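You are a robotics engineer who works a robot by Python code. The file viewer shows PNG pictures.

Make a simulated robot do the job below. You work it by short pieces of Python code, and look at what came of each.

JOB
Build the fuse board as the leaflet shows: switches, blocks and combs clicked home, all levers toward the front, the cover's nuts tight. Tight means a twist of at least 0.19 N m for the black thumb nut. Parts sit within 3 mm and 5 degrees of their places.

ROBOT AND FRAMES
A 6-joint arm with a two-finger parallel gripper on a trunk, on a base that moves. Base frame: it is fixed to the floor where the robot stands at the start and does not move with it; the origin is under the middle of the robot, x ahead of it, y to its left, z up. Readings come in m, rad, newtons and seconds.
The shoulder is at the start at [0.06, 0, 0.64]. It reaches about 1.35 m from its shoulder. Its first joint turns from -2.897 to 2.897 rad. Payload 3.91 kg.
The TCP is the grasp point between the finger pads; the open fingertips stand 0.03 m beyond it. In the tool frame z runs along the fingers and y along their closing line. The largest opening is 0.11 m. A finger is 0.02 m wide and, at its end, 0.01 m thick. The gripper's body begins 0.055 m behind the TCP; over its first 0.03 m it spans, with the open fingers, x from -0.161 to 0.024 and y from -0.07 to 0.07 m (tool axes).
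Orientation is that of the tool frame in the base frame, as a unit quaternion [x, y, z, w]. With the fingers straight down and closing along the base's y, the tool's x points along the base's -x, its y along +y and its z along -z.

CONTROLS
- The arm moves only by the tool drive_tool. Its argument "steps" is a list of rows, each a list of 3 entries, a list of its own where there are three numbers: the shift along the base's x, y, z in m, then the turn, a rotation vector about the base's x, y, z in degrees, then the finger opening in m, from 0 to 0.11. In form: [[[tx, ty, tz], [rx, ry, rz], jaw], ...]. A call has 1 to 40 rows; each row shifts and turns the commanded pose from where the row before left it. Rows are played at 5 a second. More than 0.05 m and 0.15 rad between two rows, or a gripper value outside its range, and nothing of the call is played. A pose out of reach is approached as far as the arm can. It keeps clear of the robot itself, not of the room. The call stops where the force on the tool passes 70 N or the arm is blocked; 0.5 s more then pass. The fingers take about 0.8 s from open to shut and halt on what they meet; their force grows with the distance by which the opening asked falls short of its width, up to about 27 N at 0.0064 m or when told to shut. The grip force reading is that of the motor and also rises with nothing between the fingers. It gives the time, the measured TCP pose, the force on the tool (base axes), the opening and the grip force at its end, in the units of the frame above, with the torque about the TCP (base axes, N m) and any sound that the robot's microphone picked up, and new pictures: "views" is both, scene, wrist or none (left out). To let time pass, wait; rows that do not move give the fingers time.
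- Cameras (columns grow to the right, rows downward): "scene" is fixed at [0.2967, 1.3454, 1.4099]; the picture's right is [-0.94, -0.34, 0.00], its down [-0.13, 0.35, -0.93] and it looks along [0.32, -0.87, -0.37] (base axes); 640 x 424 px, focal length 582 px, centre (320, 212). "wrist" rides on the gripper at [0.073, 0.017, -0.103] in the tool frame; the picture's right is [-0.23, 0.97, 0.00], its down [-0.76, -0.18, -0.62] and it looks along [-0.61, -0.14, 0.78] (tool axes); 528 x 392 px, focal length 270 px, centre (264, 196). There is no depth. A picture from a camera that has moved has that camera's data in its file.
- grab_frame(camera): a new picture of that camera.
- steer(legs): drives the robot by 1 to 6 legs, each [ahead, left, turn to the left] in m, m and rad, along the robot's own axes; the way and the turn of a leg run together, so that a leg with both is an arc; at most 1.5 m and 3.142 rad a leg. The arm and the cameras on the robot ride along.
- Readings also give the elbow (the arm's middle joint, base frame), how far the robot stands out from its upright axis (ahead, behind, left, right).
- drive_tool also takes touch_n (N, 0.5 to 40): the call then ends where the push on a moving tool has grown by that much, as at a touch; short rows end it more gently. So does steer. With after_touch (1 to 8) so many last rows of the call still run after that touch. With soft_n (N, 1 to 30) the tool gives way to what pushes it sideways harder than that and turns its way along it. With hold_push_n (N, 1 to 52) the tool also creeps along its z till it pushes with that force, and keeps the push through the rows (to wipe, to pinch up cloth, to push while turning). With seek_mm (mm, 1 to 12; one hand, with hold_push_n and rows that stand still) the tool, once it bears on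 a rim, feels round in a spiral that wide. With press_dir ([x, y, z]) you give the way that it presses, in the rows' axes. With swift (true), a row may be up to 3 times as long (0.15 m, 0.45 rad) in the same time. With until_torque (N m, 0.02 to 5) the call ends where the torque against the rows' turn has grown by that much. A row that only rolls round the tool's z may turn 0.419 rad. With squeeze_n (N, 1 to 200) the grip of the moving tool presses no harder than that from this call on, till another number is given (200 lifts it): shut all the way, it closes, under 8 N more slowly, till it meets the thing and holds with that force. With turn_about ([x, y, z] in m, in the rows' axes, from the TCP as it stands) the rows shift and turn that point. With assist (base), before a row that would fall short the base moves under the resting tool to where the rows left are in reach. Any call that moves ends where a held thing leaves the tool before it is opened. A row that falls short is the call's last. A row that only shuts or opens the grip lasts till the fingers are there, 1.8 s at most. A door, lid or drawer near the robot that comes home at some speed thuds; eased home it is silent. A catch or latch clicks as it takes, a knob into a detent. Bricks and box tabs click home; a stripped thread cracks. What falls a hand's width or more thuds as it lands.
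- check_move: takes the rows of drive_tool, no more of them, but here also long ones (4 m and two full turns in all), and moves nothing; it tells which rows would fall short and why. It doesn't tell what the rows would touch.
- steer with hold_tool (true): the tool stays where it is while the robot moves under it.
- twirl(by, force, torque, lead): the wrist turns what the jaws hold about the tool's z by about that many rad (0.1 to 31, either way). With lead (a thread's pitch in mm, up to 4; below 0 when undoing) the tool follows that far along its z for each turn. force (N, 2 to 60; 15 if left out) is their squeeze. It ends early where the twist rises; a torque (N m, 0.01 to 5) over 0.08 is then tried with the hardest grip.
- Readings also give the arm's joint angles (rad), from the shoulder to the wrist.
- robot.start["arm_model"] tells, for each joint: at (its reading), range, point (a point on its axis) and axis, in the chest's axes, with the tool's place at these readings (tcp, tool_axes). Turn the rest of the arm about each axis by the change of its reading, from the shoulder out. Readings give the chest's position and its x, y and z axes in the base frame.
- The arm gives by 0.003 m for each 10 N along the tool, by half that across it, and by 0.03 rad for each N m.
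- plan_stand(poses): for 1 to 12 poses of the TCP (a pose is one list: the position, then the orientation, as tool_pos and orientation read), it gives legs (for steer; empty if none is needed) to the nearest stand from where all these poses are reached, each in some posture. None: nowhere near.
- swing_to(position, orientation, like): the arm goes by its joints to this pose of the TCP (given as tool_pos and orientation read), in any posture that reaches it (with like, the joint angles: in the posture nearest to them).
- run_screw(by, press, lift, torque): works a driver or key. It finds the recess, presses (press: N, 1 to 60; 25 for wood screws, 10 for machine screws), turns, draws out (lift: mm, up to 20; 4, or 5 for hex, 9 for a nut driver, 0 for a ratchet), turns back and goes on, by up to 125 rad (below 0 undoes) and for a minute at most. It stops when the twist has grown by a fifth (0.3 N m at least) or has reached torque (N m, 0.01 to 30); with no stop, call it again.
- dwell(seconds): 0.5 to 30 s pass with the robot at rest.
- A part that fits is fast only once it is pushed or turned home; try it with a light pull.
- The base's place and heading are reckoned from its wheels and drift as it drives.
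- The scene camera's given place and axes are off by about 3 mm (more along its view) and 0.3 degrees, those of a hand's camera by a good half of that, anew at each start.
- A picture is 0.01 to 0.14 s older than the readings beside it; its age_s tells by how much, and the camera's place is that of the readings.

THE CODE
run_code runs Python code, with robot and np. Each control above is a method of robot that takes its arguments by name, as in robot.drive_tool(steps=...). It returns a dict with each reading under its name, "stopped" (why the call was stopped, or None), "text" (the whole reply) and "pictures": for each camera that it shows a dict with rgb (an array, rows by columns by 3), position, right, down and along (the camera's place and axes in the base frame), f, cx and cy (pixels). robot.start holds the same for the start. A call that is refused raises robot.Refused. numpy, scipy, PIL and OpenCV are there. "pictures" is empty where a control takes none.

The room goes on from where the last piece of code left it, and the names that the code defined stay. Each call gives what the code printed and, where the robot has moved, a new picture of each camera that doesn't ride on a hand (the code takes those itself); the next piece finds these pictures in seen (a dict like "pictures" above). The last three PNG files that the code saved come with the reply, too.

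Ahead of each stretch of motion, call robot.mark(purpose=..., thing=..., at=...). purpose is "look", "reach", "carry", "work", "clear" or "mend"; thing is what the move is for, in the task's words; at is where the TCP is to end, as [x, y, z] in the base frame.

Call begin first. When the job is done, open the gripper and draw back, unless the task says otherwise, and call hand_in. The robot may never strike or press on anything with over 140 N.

Request:
begin()

```text
The code runs in /workdir/runs/start0.
clock: 0.0
tool_pos: [0.3156, 0.554, 1.0832]
orientation: [0.0, 1.0, 0.0, -0.001]
force: [0.6, -0.3, 0.6]
moment: [0.0, 0.01, 0.02]
grip_width: 0.1099
finger_force: 0.1
joint angles: [-1.14, 0.026, 0.0, 1.522, 0.0, 1.592, 1.14]
elbow: [0.0857, 0.0579, 1.2294]
robot x, y, heading: [-0.0006, 0.0013, 0.0]
stands out: [0.479, 0.305, 0.625, 0.305]
chest position: [0.0613, 0.002, 0.6403]
chest axes: [[1.0, 0.0, -0.0019], [0.0, 1.0, -0.002], [0.0019, 0.002, 1.0]]
at 0 s; pictures: scene
```

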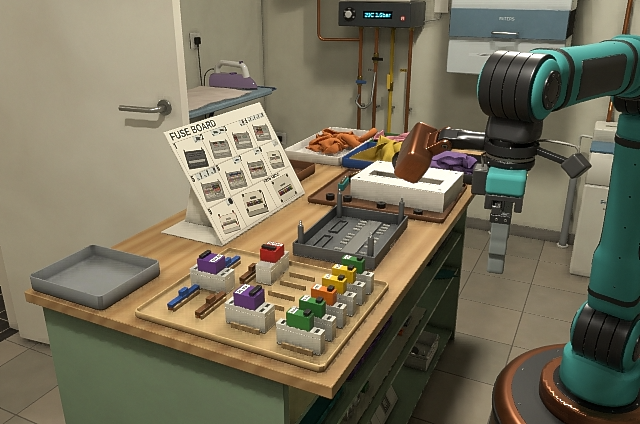

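```python
import numpy as np, cv2
from PIL import Image
print({k:v for k,v in robot.start.items() if k not in ('pictures',)})
s=robot.grab_frame(camera='scene'); 
w=robot.grab_frame(camera='wrist')
print(s.keys()); print(w['text'])
for n,r in (('scene',s),('wrist',w)):
    p=r['pictures'][n]; print({k:v for k,v in p.items() if k!='rgb'})
sc=s['pictures']['scene']['rgb']
Image.fromarray(sc).resize((1920,1272),Image.LANCZOS).save('s.png')
Image.fromarray(w['pictures']['wrist']['rgb']).resize((1056,784),Image.LANCZOS).save('w.png')
```

```text
{'stopped': None, 'text': 'clock: 0.0\ntool_pos: [0.3156, 0.554, 1.0832]\norientation: [0.0, 1.0, 0.0, -0.001]\nforce: [0.6, -0.3, 0.6]\nmoment: [0.0, 0.01, 0.02]\ngrip_width: 0.1099\nfinger_force: 0.1\njoint angles: [-1.14, 0.026, 0.0, 1.522, 0.0, 1.592, 1.14]\nelbow: [0.0857, 0.0579, 1.2294]\nrobot x, y, heading: [-0.0006, 0.0013, 0.0]\nstands out: [0.479, 0.305, 0.625, 0.305]\nchest position: [0.0613, 0.002, 0.6403]\nchest axes: [[1.0, 0.0, -0.0019], [0.0, 1.0, -0.002], [0.0019, 0.002, 1.0]]', 'clock': 0.0, 'tool_pos': [0.3156, 0.554, 1.0832], 'orientation': [0.0, 1.0, 0.0, -0.001], 'force': [0.6, -0.3, 0.6], 'moment': [0.0, 0.01, 0.02], 'grip_width': 0.1099, 'finger_force': 0.1, 'joint angles': [-1.14, 0.026, 0.0, 1.522, 0.0, 1.592, 1.14], 'elbow': [0.0857, 0.0579, 1.2294], 'robot x, y, heading': [-0.0006, 0.0013, 0.0], 'stands out': [0.479, 0.305, 0.625, 0.305], 'chest position': [0.0613, 0.002, 0.6403], 'chest axes': [[1.0, 0.0, -0.0019], [0.0, 1.0, -0.002], [0.0019, 0.002, 1.0]], 'arm_model': {'at': [-1.1404, 0.02635, 0.0, 1.52105, 0.0, 1.59244, 1.1404], 'range': [[-2.86234, 2.86234], [-1.46608, 2.05949], [0.0, 0.0], [0.03491, 2.56563], [-2.86234, 2.86234], [-2.00713, 2.00713], [-3.00197, 3.00197]], 'point': [[-0.0009, -0.001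, -0.1494], [-0.0012, -0.0013, 0.0006], [0.0004, 0.0026, 0.1784], [0.0235, 0.0538, 0.5922], [0.096, 0.2118, 0.6429], [0.2512, 0.5498, 0.6526], [0.2514, 0.5501, 0.5826]], 'axis': [[0.0019, 0.002, -1.0], [-0.9088, 0.4172, -0.0009], [0.0, 0.0, 0.0], [-0.9088, 0.4172, -0.0009], [0.4171, 0.9085, 0.0259], [-0.9088, 0.4172, -0.0008], [0.0025, 0.0035, -1.0]], 'slides': [False, False, False, False, False, False, False], 'tcp': [0.2517, 0.5505, 0.4476], 'tool_axes': [[-1.0, 0.0, -0.0025], [0.0, 1.0, 0.0035], [0.0025, 0.0035, -1.0]]}}
dict_keys(['stopped', 'text', 'taken', 'pictures'])
taken
{'position': array([0.2967, 1.3454, 1.4099]), 'right': array([-0.9391, -0.3436,  0.    ]), 'down': array([-0.1264,  0.3455, -0.9299]), 'along': array([ 0.3195, -0.8733, -0.3679]), 'f': 582.5, 'cx': 320.0, 'cy': 212.0, 'age_s': 0.105}
{'position': array([0.2423, 0.5722, 1.1866]), 'right': array([2.270e-01, 9.739e-01, 7.000e-04]), 'down': array([ 0.7623, -0.1781,  0.6222]), 'along': array([ 0.6061, -0.1408, -0.7827]), 'f': 270.0, 'cx': 264.0, 'cy': 196.0, 'age_s': 0.111}
at 0 s; pictures: s.png, w.png
```

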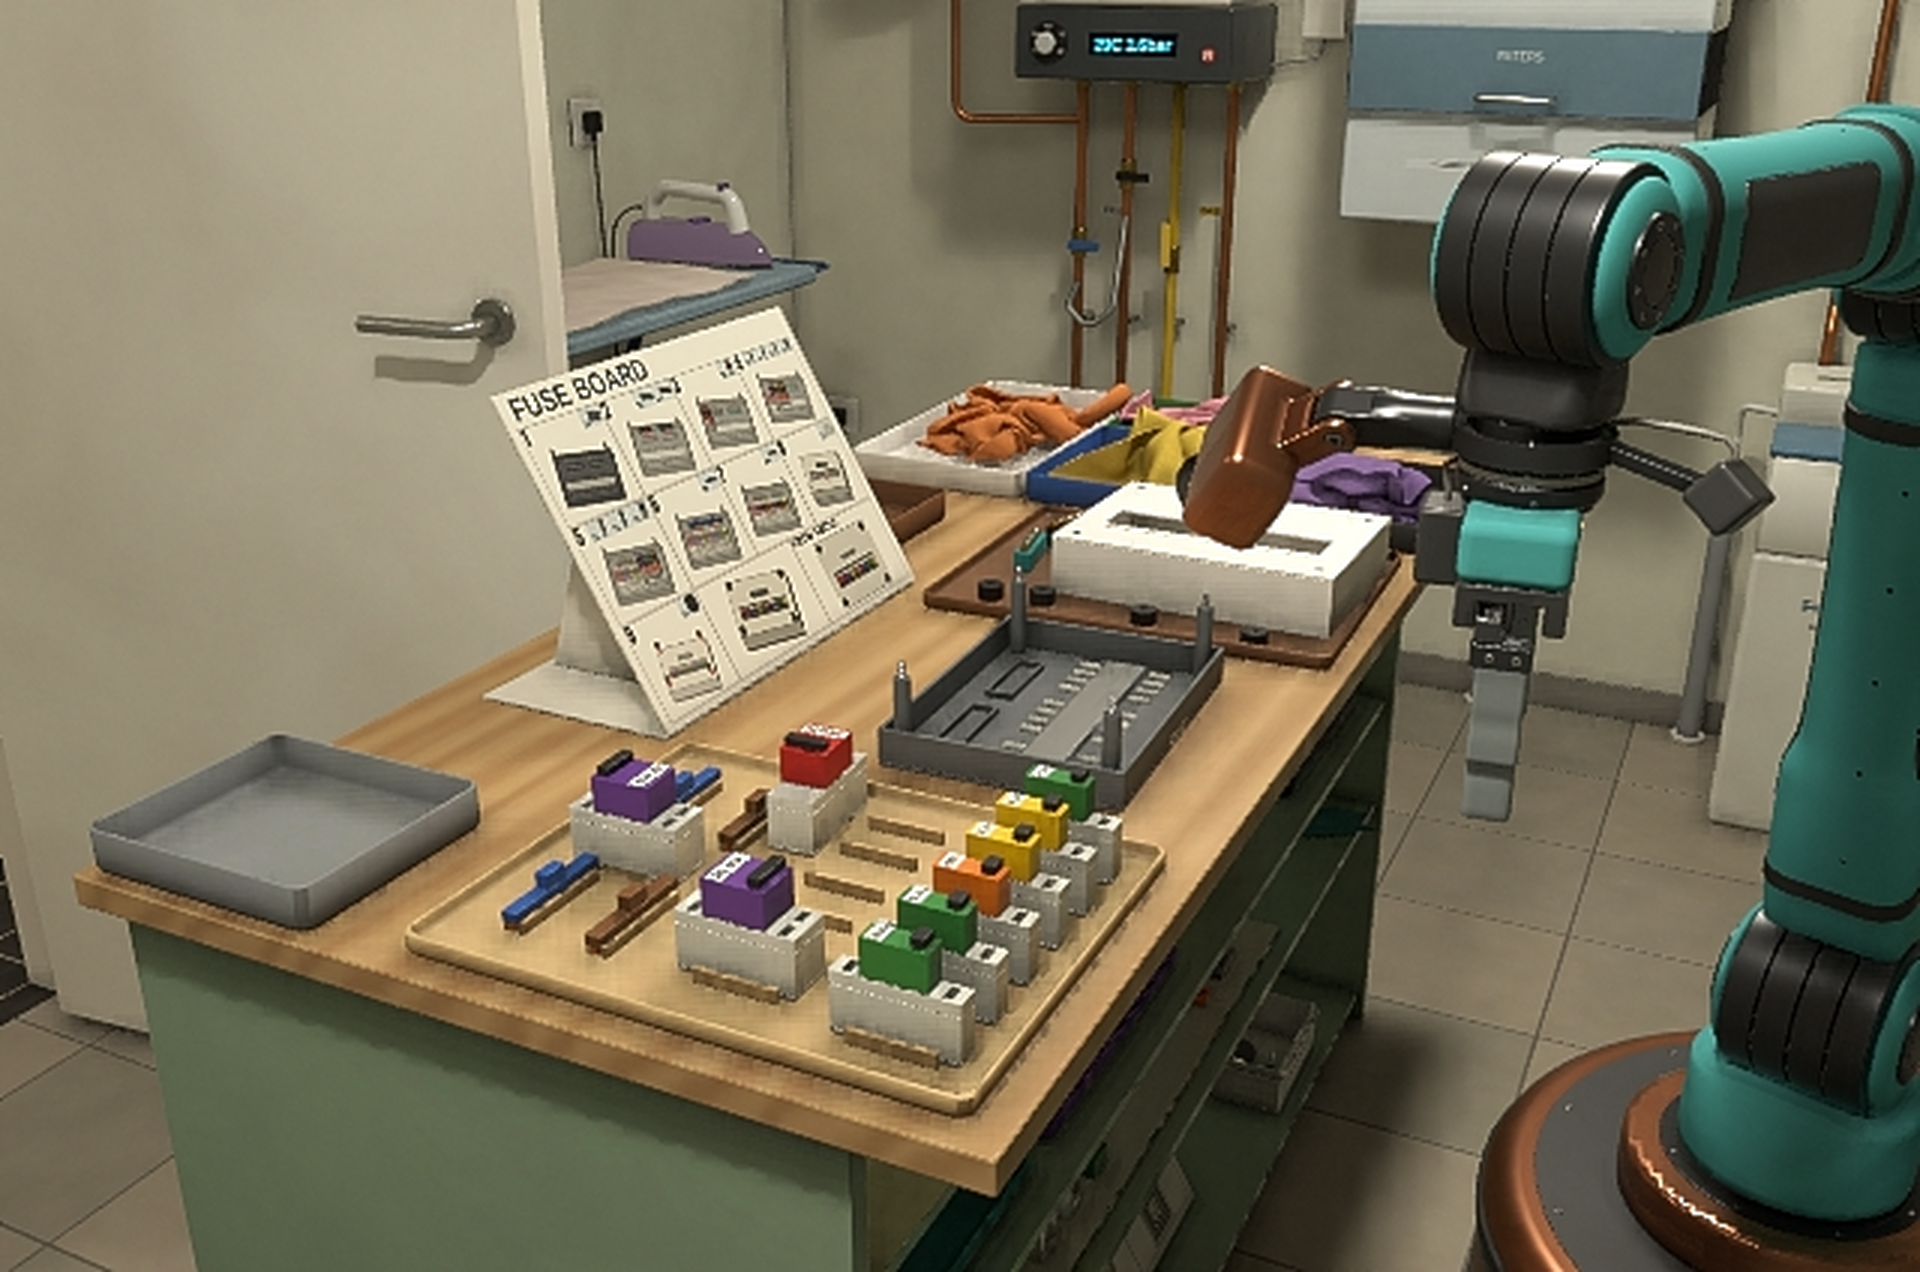

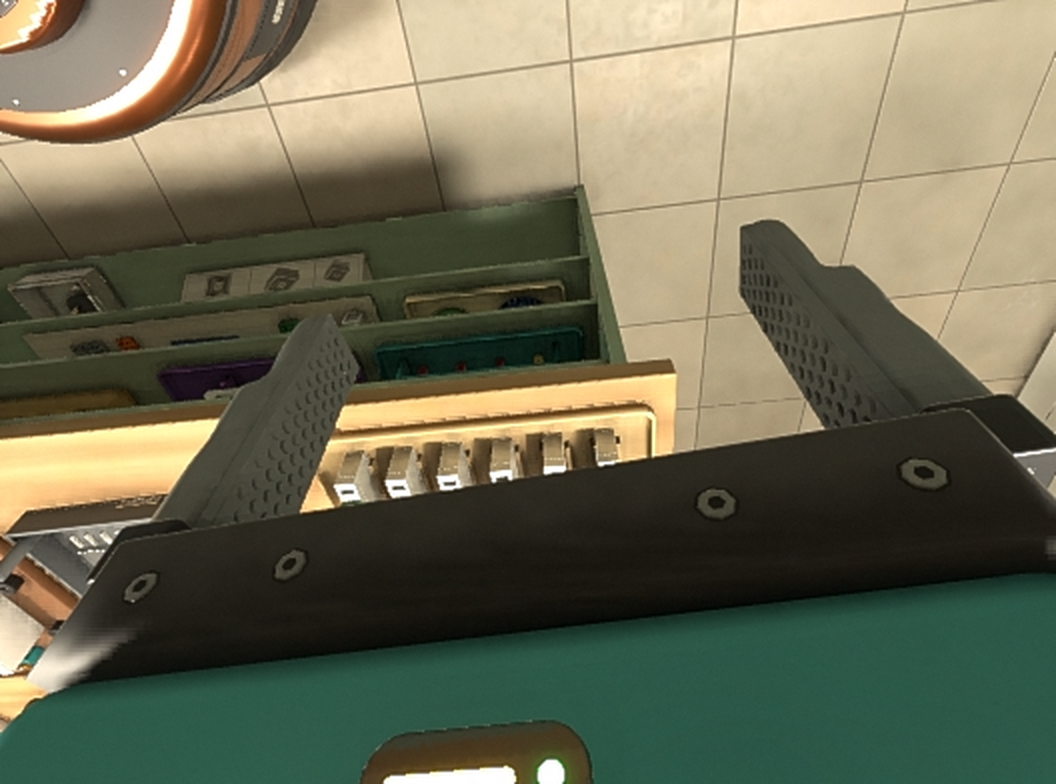

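```python
from scipy.spatial.transform import Rotation as Rot
def ray(p,u,v):
    d=np.array(p['along'])+np.array(p['right'])*(u-p['cx'])/p['f']+np.array(p['down'])*(v-p['cy'])/p['f']
    return np.array(p['position'],float), d/np.linalg.norm(d)
def atz(p,u,v,z):
    o,d=ray(p,u,v); return o+d*(z-o[2])/d[2]
def proj(p,X):
    X=np.asarray(X,float)-np.array(p['position']); z=X@np.array(p['along'])
    return np.stack([p['cx']+p['f']*(X@np.array(p['right']))/z, p['cy']+p['f']*(X@np.array(p['down']))/z],-1)
def tri(obs):
    A=np.zeros((3,3));b=np.zeros(3);rs=[]
    for p,u,v in obs:
        o,d=ray(p,u,v);M=np.eye(3)-np.outer(d,d);A+=M;b+=M@o;rs.append((o,M))
    X=np.linalg.solve(A,b);return X,[float(np.linalg.norm(M@(X-o))) for o,M in rs]
def crop(p,x0,y0,x1,y1,k,name,rot=False):
    im=p['rgb'] if isinstance(p,dict) else p
    I=Image.fromarray(np.clip(im,0,255).astype(np.uint8)).crop((x0,y0,x1,y1)).resize(((x1-x0)*k,(y1-y0)*k),Image.BICUBIC)
    if rot: I=I.rotate(180)
    I.save(name)
def avg(cam,n=8):
    ps=[robot.grab_frame(camera=cam)['pictures'][cam] for _ in range(n)]
    p=dict(ps[-1]); p['rgb']=np.mean([q['rgb'].astype(float) for q in ps],0).round().astype(np.uint8); return p
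S0=avg('scene',12); W0=w['pictures']['wrist']
print(tri([(S0,333,387.5),(W0,338.5,187)]))
crop(S0,155,95,315,255,8,'a.png'); crop(S0,130,225,400,380,6,'b.png'); crop(S0,280,150,480,280,8,'c.png')
```

```text
(array([0.53621927, 0.63390016, 0.8174472 ]), [0.001393212114038833, 0.0013932121140389894])
at 0 s; pictures: a.png, b.png, c.png
```

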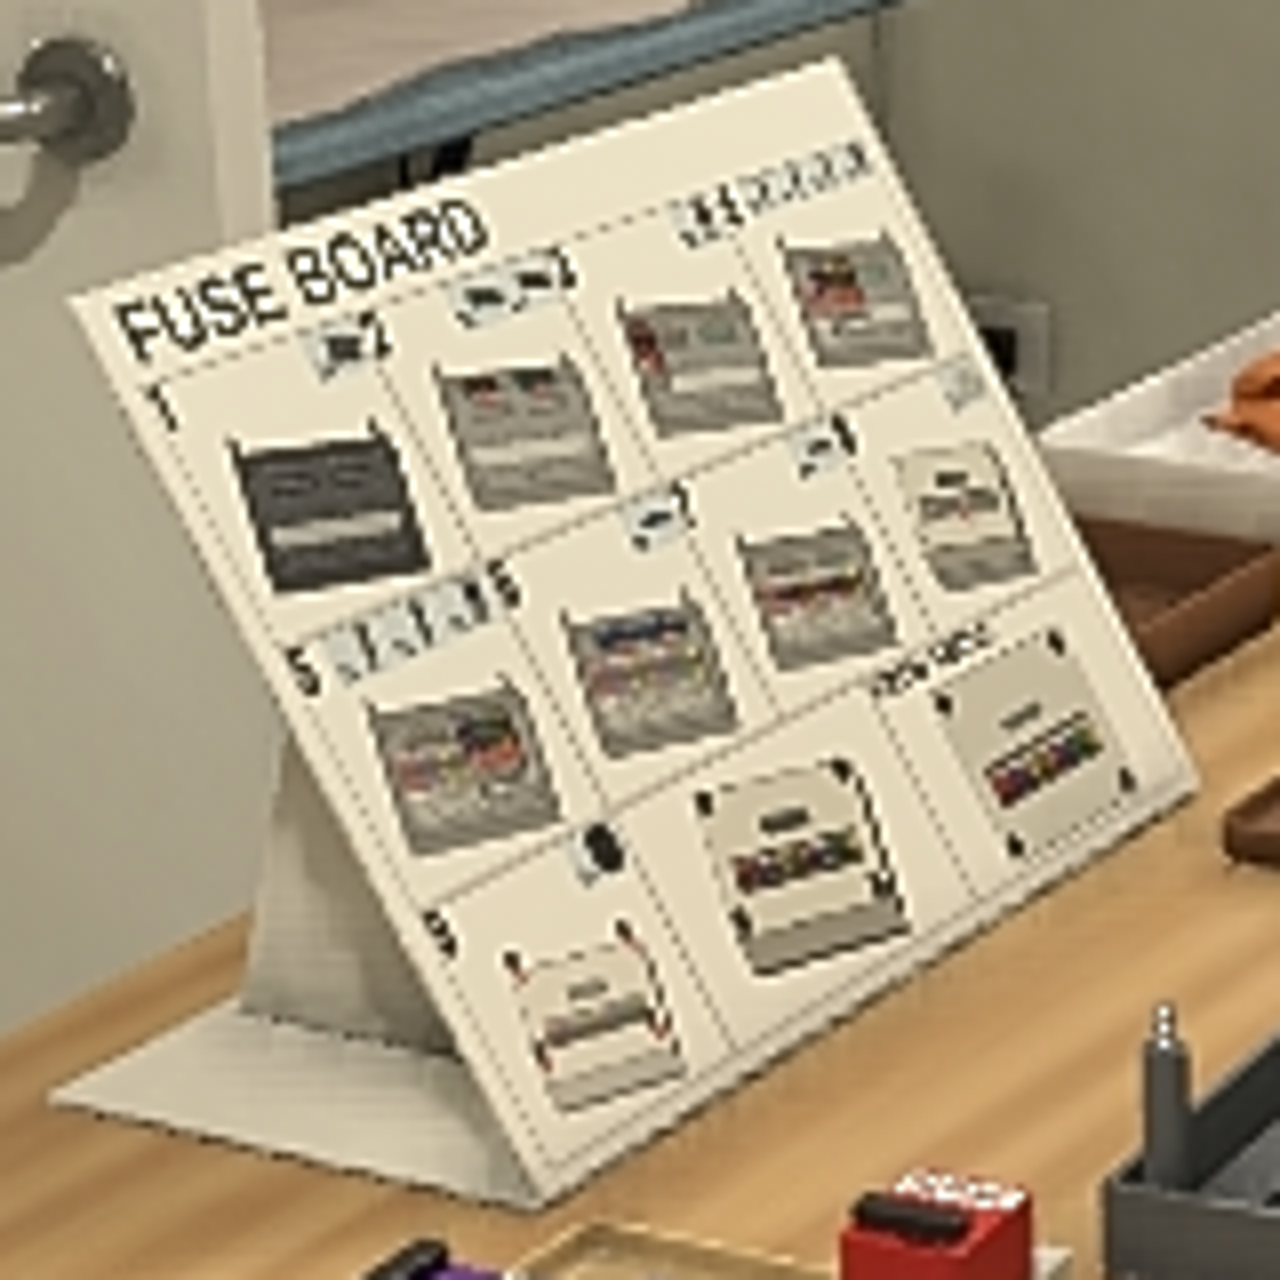

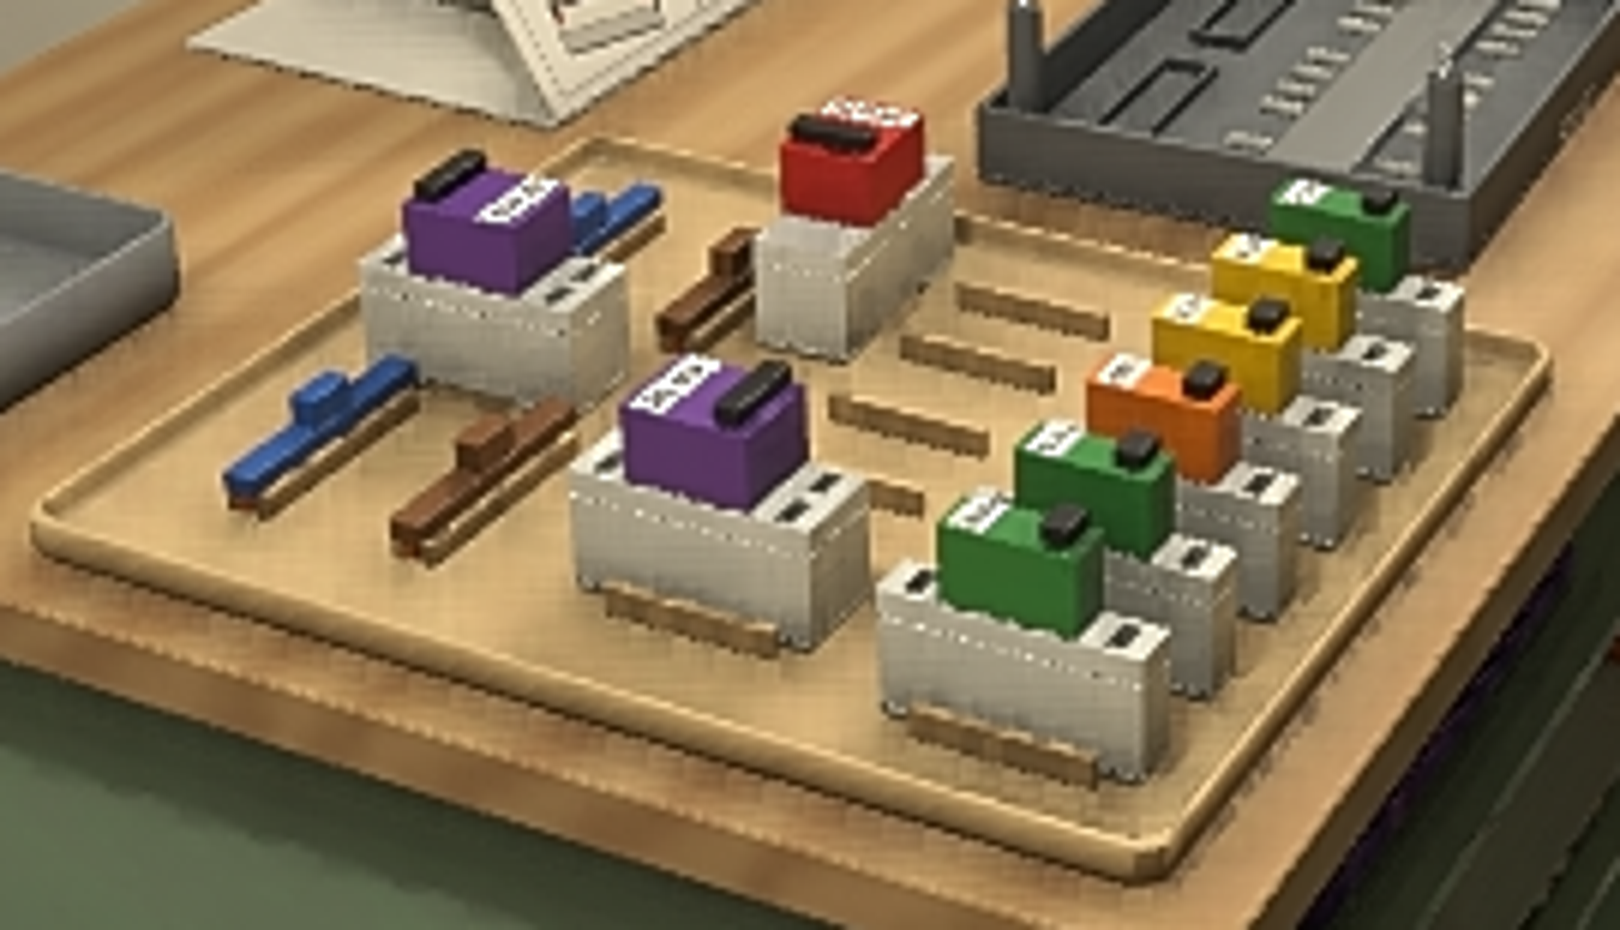

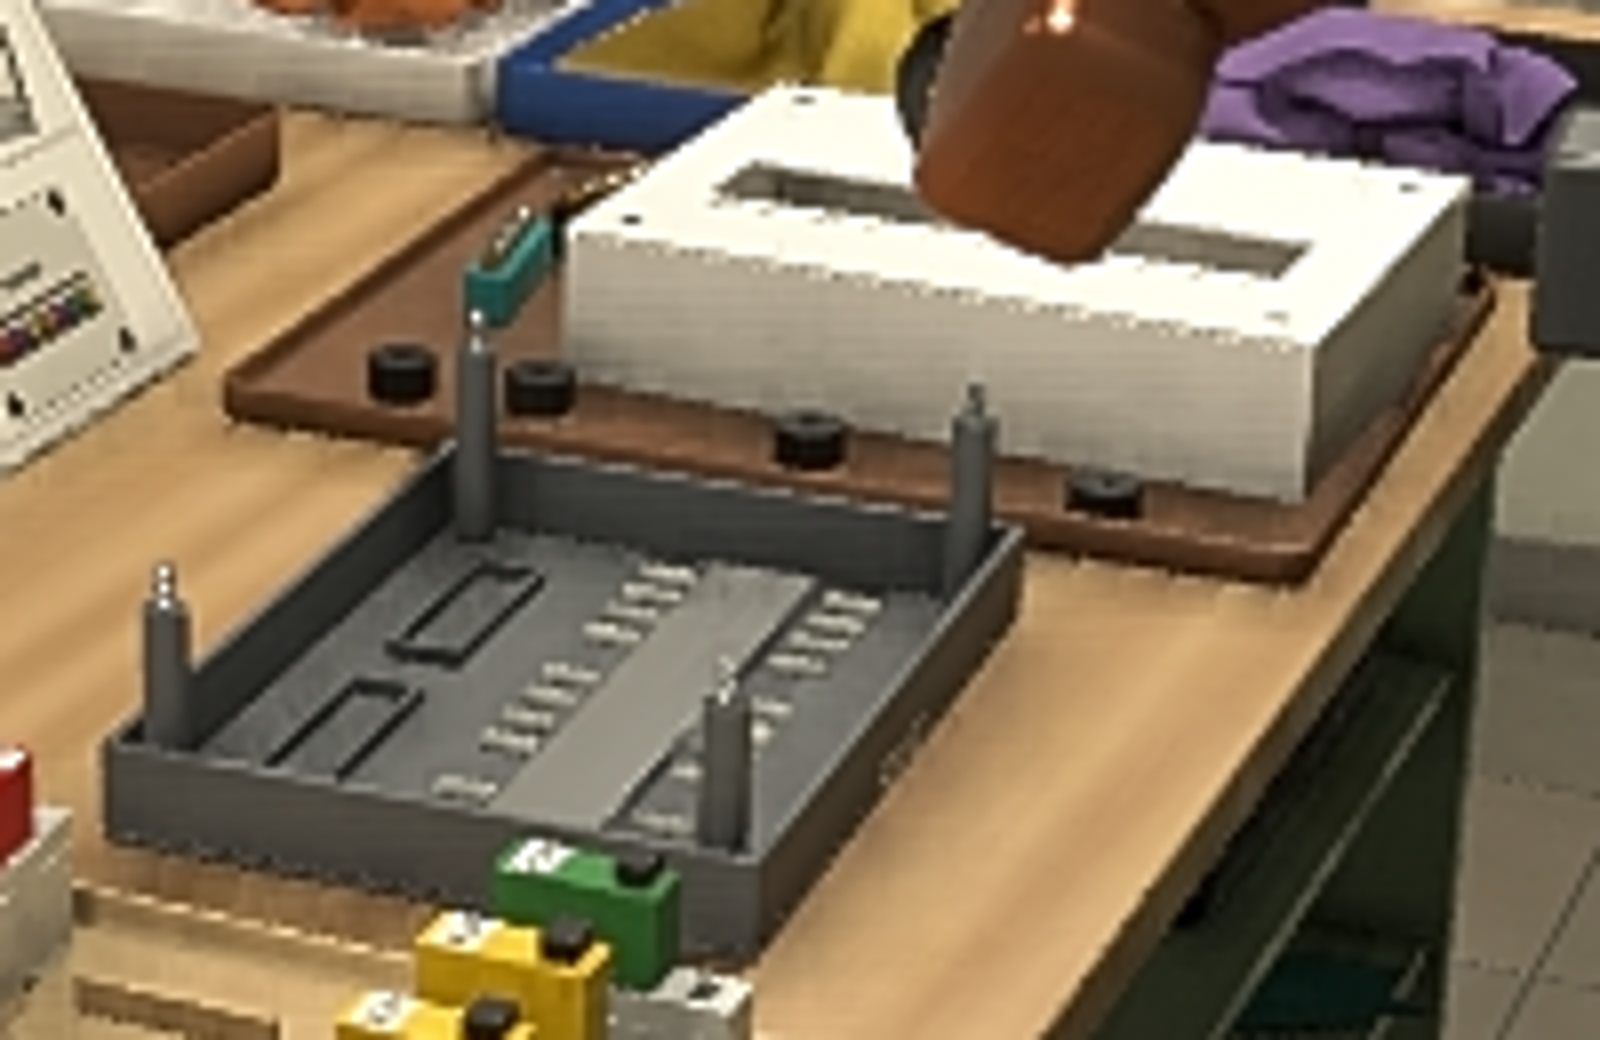

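```python
Z=0.817
def S(u,v,z=Z): return atz(S0,u,v,z).round(3)
def cA(x,y): return (155+x/8,95+y/8)
def cB(x,y): return (130+x/6,225+y/6)
def cC(x,y): return (280+x/8,150+y/8)
print('leaf bottom',S(*cA(540,1210)),S(*cA(1200,790)))
print('base bottom',S(*cC(108,840)),S(*cC(760,950)),S(*cC(1018,610)))
print('cover bottom',S(*cC(565,380),Z+.004),S(*cC(1305,500),Z+.004),S(*cC(1465,320),Z+.004))
print('tray2',S(*cC(228,420)),S(*cC(1300,585)),S(*cC(1495,310)))
print('nuts',[S(*cC(x,y),Z+.01) for x,y in ((403,378),(541,392),(811,443),(1105,497))])
print('tray1',S(*cB(35,550)),S(*cB(1150,880)),S(*cB(1550,380)))
print('table',S(25,290),S(333,387.5),S(474,195))
# leaflet top corners: assume same y as bottom
for (x,y),yy in (((68,297),S(*cA(540,1210))[1]),((833,55),S(*cA(1200,790))[1])):
    o,d=ray(S0,*cA(x,y)); print(o+d*(yy-o[1])/d[1])
```

```text
leaf bottom [0.955 0.229 0.817] [ 0.905 -0.186  0.817]
base bottom [0.776 0.215 0.817] [0.579 0.218 0.817] [ 0.563 -0.045  0.817]
cover bottom [ 0.764 -0.192  0.821] [ 0.49  -0.165  0.821] [ 0.462 -0.373  0.821]
tray2 [ 0.868 -0.121  0.817] [ 0.481 -0.098  0.817] [ 0.454 -0.4    0.817]
nuts [array([ 0.815, -0.158,  0.827]), array([ 0.763, -0.161,  0.827]), array([ 0.659, -0.145,  0.827]), array([ 0.552, -0.129,  0.827])]
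tray1 [0.955 0.567 0.817] [0.565 0.603 0.817] [0.53  0.294 0.817]
table [1.234 0.559 0.817] [0.535 0.635 0.817] [ 0.427 -0.35   0.817]
[1.09069619 0.229      1.08592421]
[ 1.04574677 -0.186       1.08401765]
at 0 s; pictures: none, as the robot has not moved
```

```python
from scipy.optimize import least_squares
R0=Rot.from_quat([0,1,0,0])
def ori(yaw=0,pitch=0,roll=0): return Rot.from_euler('z',yaw,degrees=True)*Rot.from_euler('y',-pitch,degrees=True)*Rot.from_euler('x',roll,degrees=True)*R0
st=robot.start
Rt=Rot.from_quat(st['orientation']); Pt=np.array(st['tool_pos'])
CAM_T=Rt.inv().apply(W0['position']-Pt); CAM_A={k:Rt.inv().apply(W0[k]) for k in ('right','down','along')}
print(CAM_T,CAM_A)
def wcam(P,R): 
    d={k:R.apply(v) for k,v in CAM_A.items()}; d.update(position=np.array(P)+R.apply(CAM_T),f=270.,cx=264.,cy=196.); return d
px=np.array([cA(540,1210),cA(1200,790),cA(833,55),cA(68,297)])
def leafc(q):
    x,y,a,t,wd,h=q; ex=np.array([-np.sin(a),-np.cos(a),0]); back=np.array([np.cos(a),-np.sin(a),0]); up=back*np.sin(t)+np.array([0,0,np.cos(t)])
    o=np.array([x,y,Z]); return np.array([o,o+wd*ex,o+wd*ex+h*up,o+h*up])
r=least_squares(lambda q:(proj(S0,leafc(q))-px).ravel(),[.955,.229,.11,.45,.42,.3]); print(r.x,r.fun); LC=leafc(r.x); print(LC)
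def view(P,R):
    c=wcam(P,R); print('cam',c['position'].round(3),'leaf px',proj(c,LC).round().tolist())
    print(' tips',(np.array(P)+R.apply([0,0,.03])).round(3),' side',(np.array(P)+R.apply([-.161,0,-.055])).round(3))
view([.82,.02,1.06],ori(-7,35)); view([.84,.02,1.08],ori(-7,40)); view([.86,.02,1.08],ori(-7,40))
```

```text
[ 0.07350665  0.0182     -0.10325319] {'right': array([-0.22699815,  0.9739    , -0.001154  ]), 'down': array([-0.76105408, -0.1781    , -0.62372335]), 'along': array([-0.60766419, -0.1408    ,  0.78148624])}
[0.95513027 0.22886396 0.1197968  0.51713637 0.41754378 0.30314847] [ 0.10034602 -0.0740497  -0.11085849  0.08201641  0.11856816 -0.06964984
 -0.10579467  0.06365961]
[[ 0.95513027  0.22886396  0.817     ]
 [ 0.90522941 -0.18568726  0.817     ]
 [ 1.05402974 -0.20359883  1.08050832]
 [ 1.10393059  0.21095239  1.08050832]]
cam [0.704 0.053 1.102] leaf px [[469.0, -50.0], [99.0, 55.0], [169.0, 276.0], [480.0, 231.0]]
 tips [0.837 0.018 1.035]  side [0.92  0.008 1.197]
cam [0.72  0.053 1.112] leaf px [[481.0, -126.0], [68.0, 7.0], [159.0, 247.0], [475.0, 195.0]]
 tips [0.859 0.018 1.057]  side [0.927 0.009 1.226]
cam [0.74  0.053 1.112] leaf px [[493.0, -157.0], [49.0, -9.0], [150.0, 248.0], [483.0, 193.0]]
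 tips [0.879 0.018 1.057]  side [0.947 0.009 1.226]
at 0 s; pictures: none, as the robot has not moved
```

```python
class G: pass
G.P=np.array(st['tool_pos']); G.R=ori(0); G.jaw=0.11; G.last=st; G.log=[]
def path_rows(wps,v=0.04,w=0.12,blend=0.04,P0=None,R0_=None,jaw0=None,ease=True):
    """wps: list of (pos,rot,jaw); None keeps. rounded corners, eased speed"""
    P=[np.array(G.P if P0 is None else P0,float)];Rs=[G.R if R0_ is None else R0_];J=[G.jaw if jaw0 is None else jaw0]
    for p,r,j in wps:
        P.append(P[-1] if p is None else np.array(p,float));Rs.append(Rs[-1] if r is None else r);J.append(J[-1] if j is None else j)
    rv=[np.zeros(3)]
    L=[max(np.linalg.norm(P[i+1]-P[i])/v,(Rs[i+1]*Rs[i].inv()).magnitude()/w,1e-6) for i in range(len(P)-1)]
    T=np.r_[0,np.cumsum(L)]
    def lin(t):
        i=min(max(np.searchsorted(T,t,'right')-1,0),len(L)-1);a=(t-T[i])/L[i]
        return P[i]+a*(P[i+1]-P[i]),Rot.from_rotvec(a*(Rs[i+1]*Rs[i].inv()).as_rotvec())*Rs[i],J[i]+a*(J[i+1]-J[i])
    def at(t):
        p,r,j=lin(t)
        for i in range(1,len(P)-1):
            b=min(blend/v,L[i-1]/2,L[i]/2)
            if abs(t-T[i])<b:
                a=(t-T[i]+b)/(2*b);p=(1-a)**2*lin(T[i]-b)[0]+2*a*(1-a)*P[i]+a*a*lin(T[i]+b)[0]
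        return p,r,j
    tot=T[-1]
    n=int(np.ceil(tot+(1.3 if ease else 0)-1e-6)); n=max(n,1)
    wts=np.ones(n)
    if ease and n>=3: wts[0]=.55; wts[-1]=.35; wts[-2]=.8
    ts=np.cumsum(wts)/wts.sum()*tot
    rows=[];pp,rr=P[0],Rs[0]
    for t in ts:
        p,r,j=at(min(t,tot))
        rows.append([(p-pp).tolist(),np.degrees((r*rr.inv()).as_rotvec()).tolist(),float(np.clip(j,0,.11))]);pp,rr=p,r
    return rows,P[-1],Rs[-1],J[-1]
def ypr(R):
    e=(R*R0.inv()).as_euler('ZYX',degrees=True); return np.array([e[0],-e[1],e[2]])
def rep(r,tag=''):
    G.last=r
    print(tag,'t',r.get('clock'),'pos',r['tool_pos'],'ypr',ypr(Rot.from_quat(r['orientation'])).round(2),'F',r['force'],'M',r['moment'],'w',r['grip_width'],'gf',r['finger_force'],'| stop:',r['stopped'],'|',{k:v for k,v in r.items() if k not in ('clock','tool_pos','orientation','force','moment','grip_width','finger_force','stopped','text','pictures','joint angles','elbow','robot x, y, heading','stands out','chest position','chest axes')})
def sync(r=None):
    r=r or G.last; G.P=np.array(r['tool_pos']); G.R=Rot.from_quat(r['orientation'])
def go(wps,v=0.04,w=0.12,blend=0.04,views='none',tag='',ease=True,**kw):
    rows,P,R,J=path_rows(wps,v,w,blend,ease=ease)
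    while rows:
        r=robot.drive_tool(steps=rows[:40],views=views if len(rows)<=40 else 'none',**kw); rows=rows[40:]
        if r['stopped']: break
    G.P,G.R,G.jaw=P,R,J
    if r['stopped']: sync(r)
    rep(r,tag); return r
def chk(wps,**k):
    rows,P,R,J=path_rows(wps,**k); r=robot.check_move(steps=rows[:40]); print(len(rows),r['text'])
def show(p,name,k=3,y1=290): crop(p,0,0,528,y1,k,name,rot=True)
chk([([.60,.44,1.06],ori(-5,8),None),([.82,.02,1.07],ori(-7,42),None)])
robot.mark(purpose='look',thing='parts tray, on the way to the leaflet',at=[.60,.44,1.06])
r=go([([.60,.44,1.06],ori(-5,8),None)])
W1=avg('wrist',6); show(W1,'a.png')
```

```text
21 every row is in reach
 t 2.5 pos [0.6003, 0.4425, 1.0604] ypr [-4.93  7.69 -0.13] F [-0.1, 0.0, 0.6] M [-0.02, -0.02, 0.0] w 0.1099 gf 0.0 | stop: None | {"joints allow a turn about the tool's z of": [2.094, -3.665]}
at 2 s; pictures: scene, a.png
```

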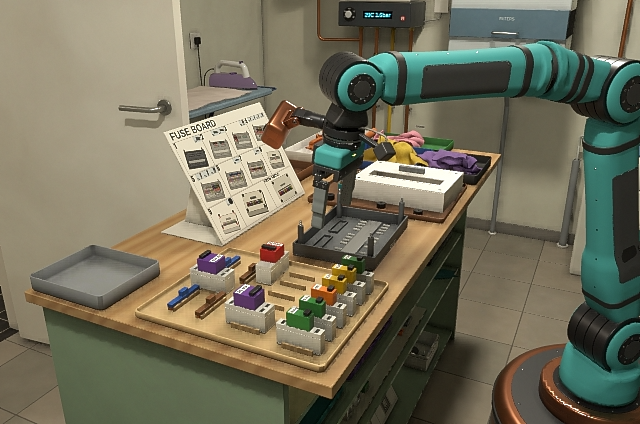

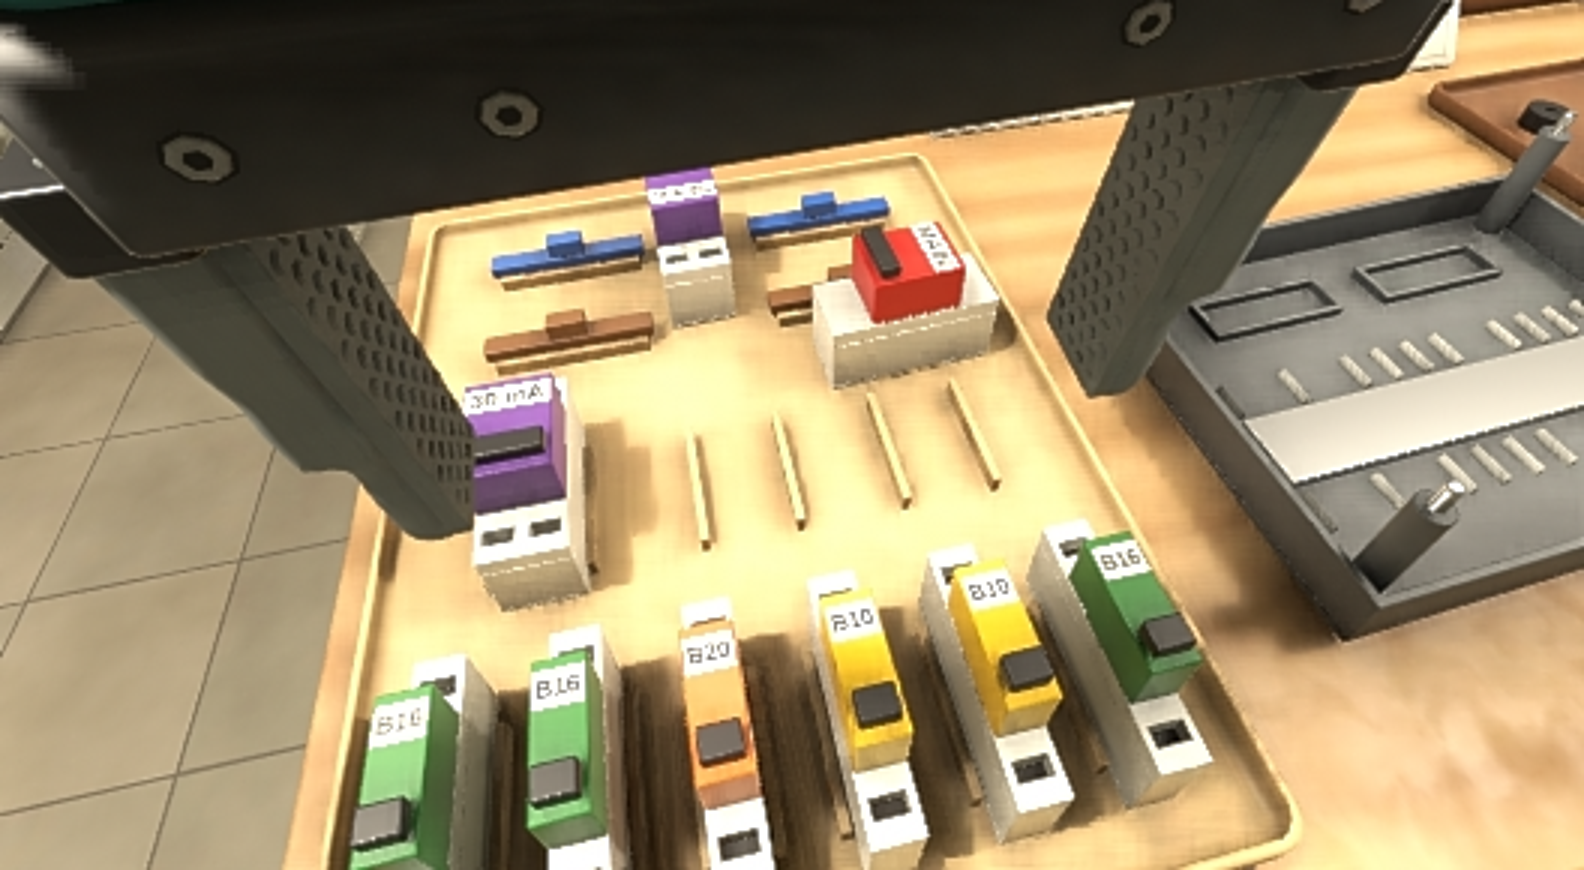

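```python
robot.mark(purpose='look',thing='base, on the way to the leaflet',at=[.63,.10,1.02])
r=go([([.63,.10,1.02],ori(-3,2),None)])
W2=avg('wrist',6); show(W2,'a.png')
robot.mark(purpose='look',thing='leaflet',at=[.86,.02,1.07])
r=go([([.86,.02,1.07],ori(-3,42),None)])
W3=avg('wrist',10); show(W3,'b.png')
```

```text
t 5.5 pos [0.6286, 0.0993, 1.0199] ypr [-2.87  1.94  0.28] F [0.0, -0.6, -0.5] M [-0.01, 0.03, -0.01] w 0.1099 gf 0.0 | stop: None | {"joints allow a turn about the tool's z of": [2.793, -3.142]}
 t 7.7 pos [0.8584, 0.0188, 1.0715] ypr [-3.35 41.83  0.42] F [0.6, 0.0, -0.3] M [-0.02, 0.01, 0.0] w 0.1099 gf 0.0 | stop: None | {"joints allow a turn about the tool's z of": [2.793, -3.142]}
at 8 s; pictures: scene, a.png, b.png
```

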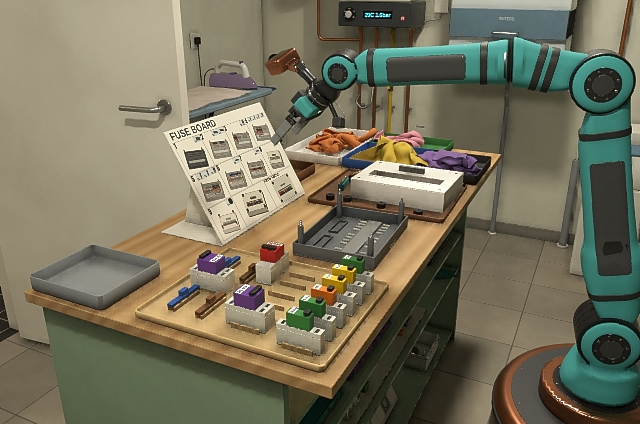

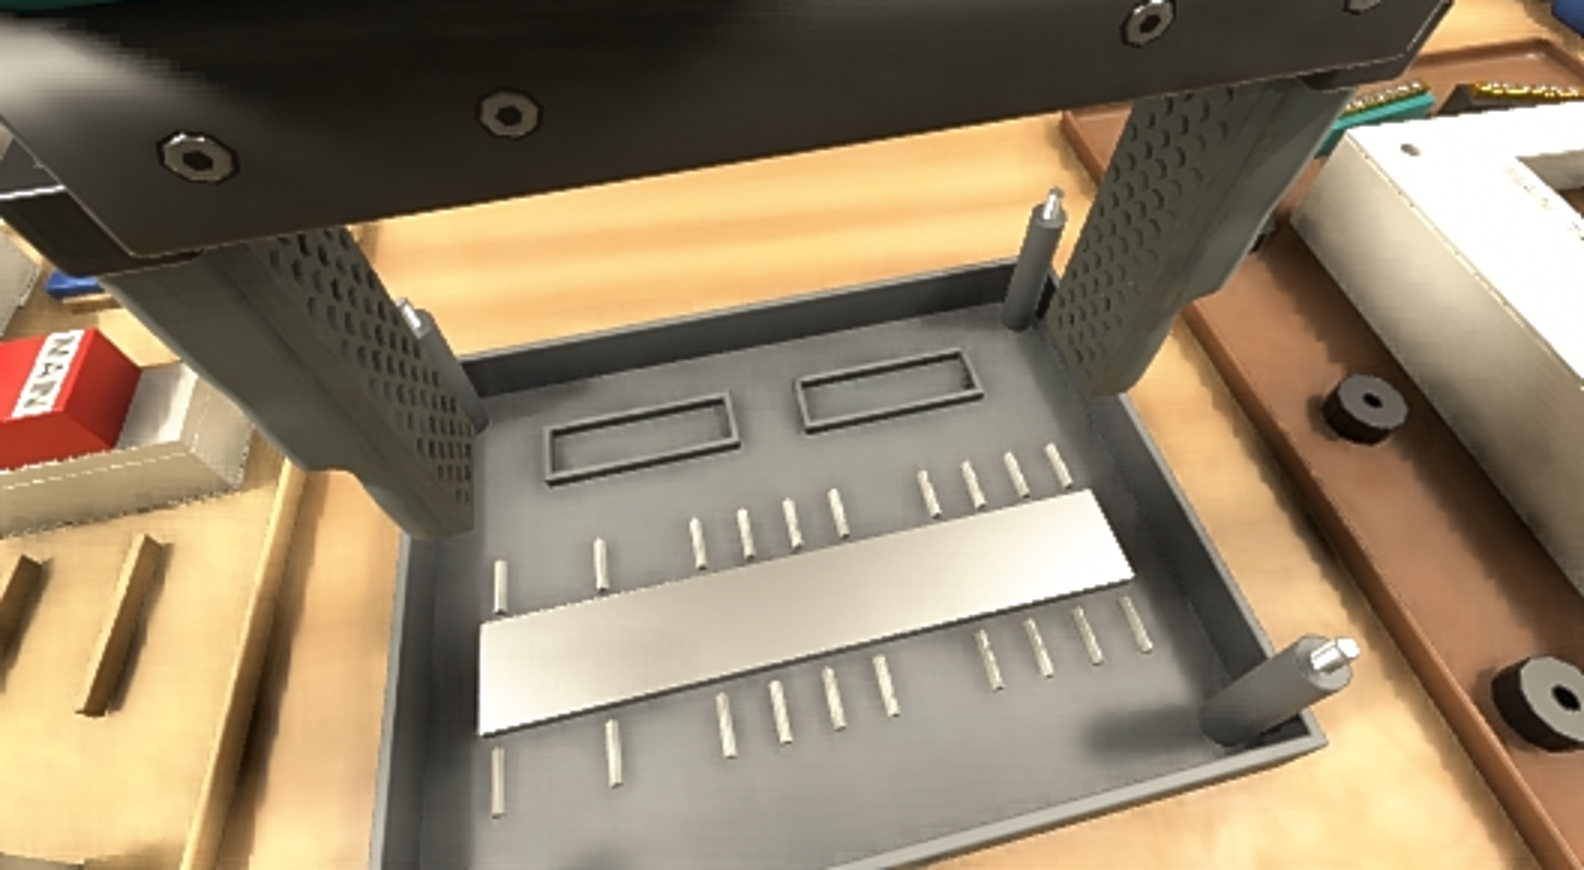

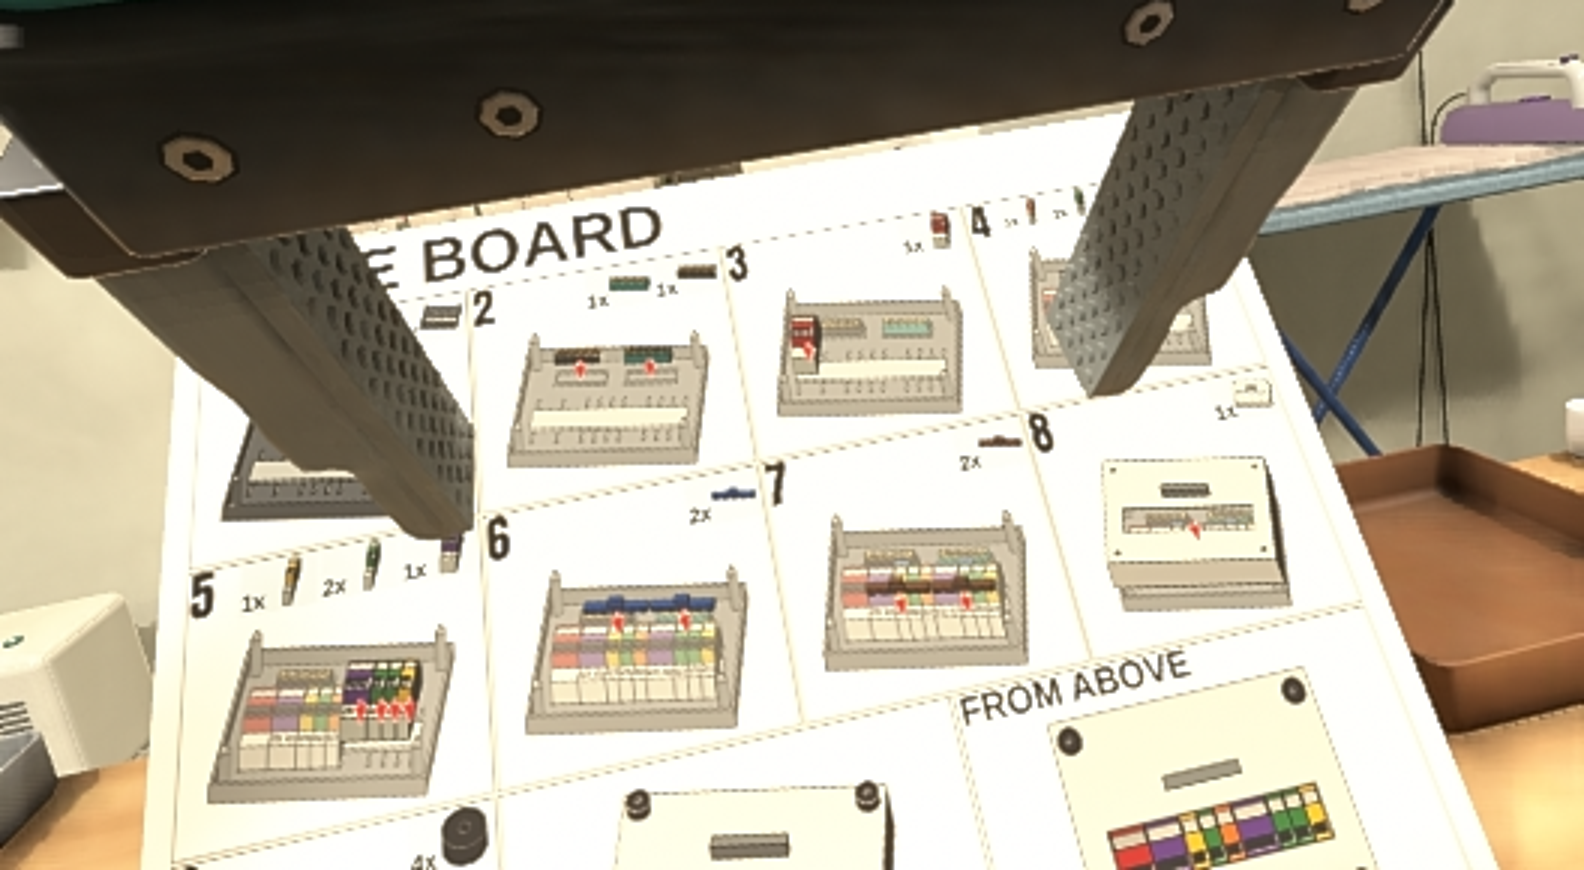

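```python
def rc(p,x0,y0,x1,y1,k,name):
    "crop in the rotated 3x picture's coordinates"
    im=p['rgb'][:290][::-1,::-1]
    a=[int(round(v/3)) for v in (x0,y0,x1,y1)]
    Image.fromarray(im).crop(a).resize(((a[2]-a[0])*k,(a[3]-a[1])*k),Image.LANCZOS).save(name)
rc(W3,460,180,1260,480,6,'a.png'); rc(W3,170,500,790,820,8,'b.png'); rc(W3,780,380,1420,870,7,'c.png')
```

```text
at 8 s; pictures: a.png, b.png, c.png
```

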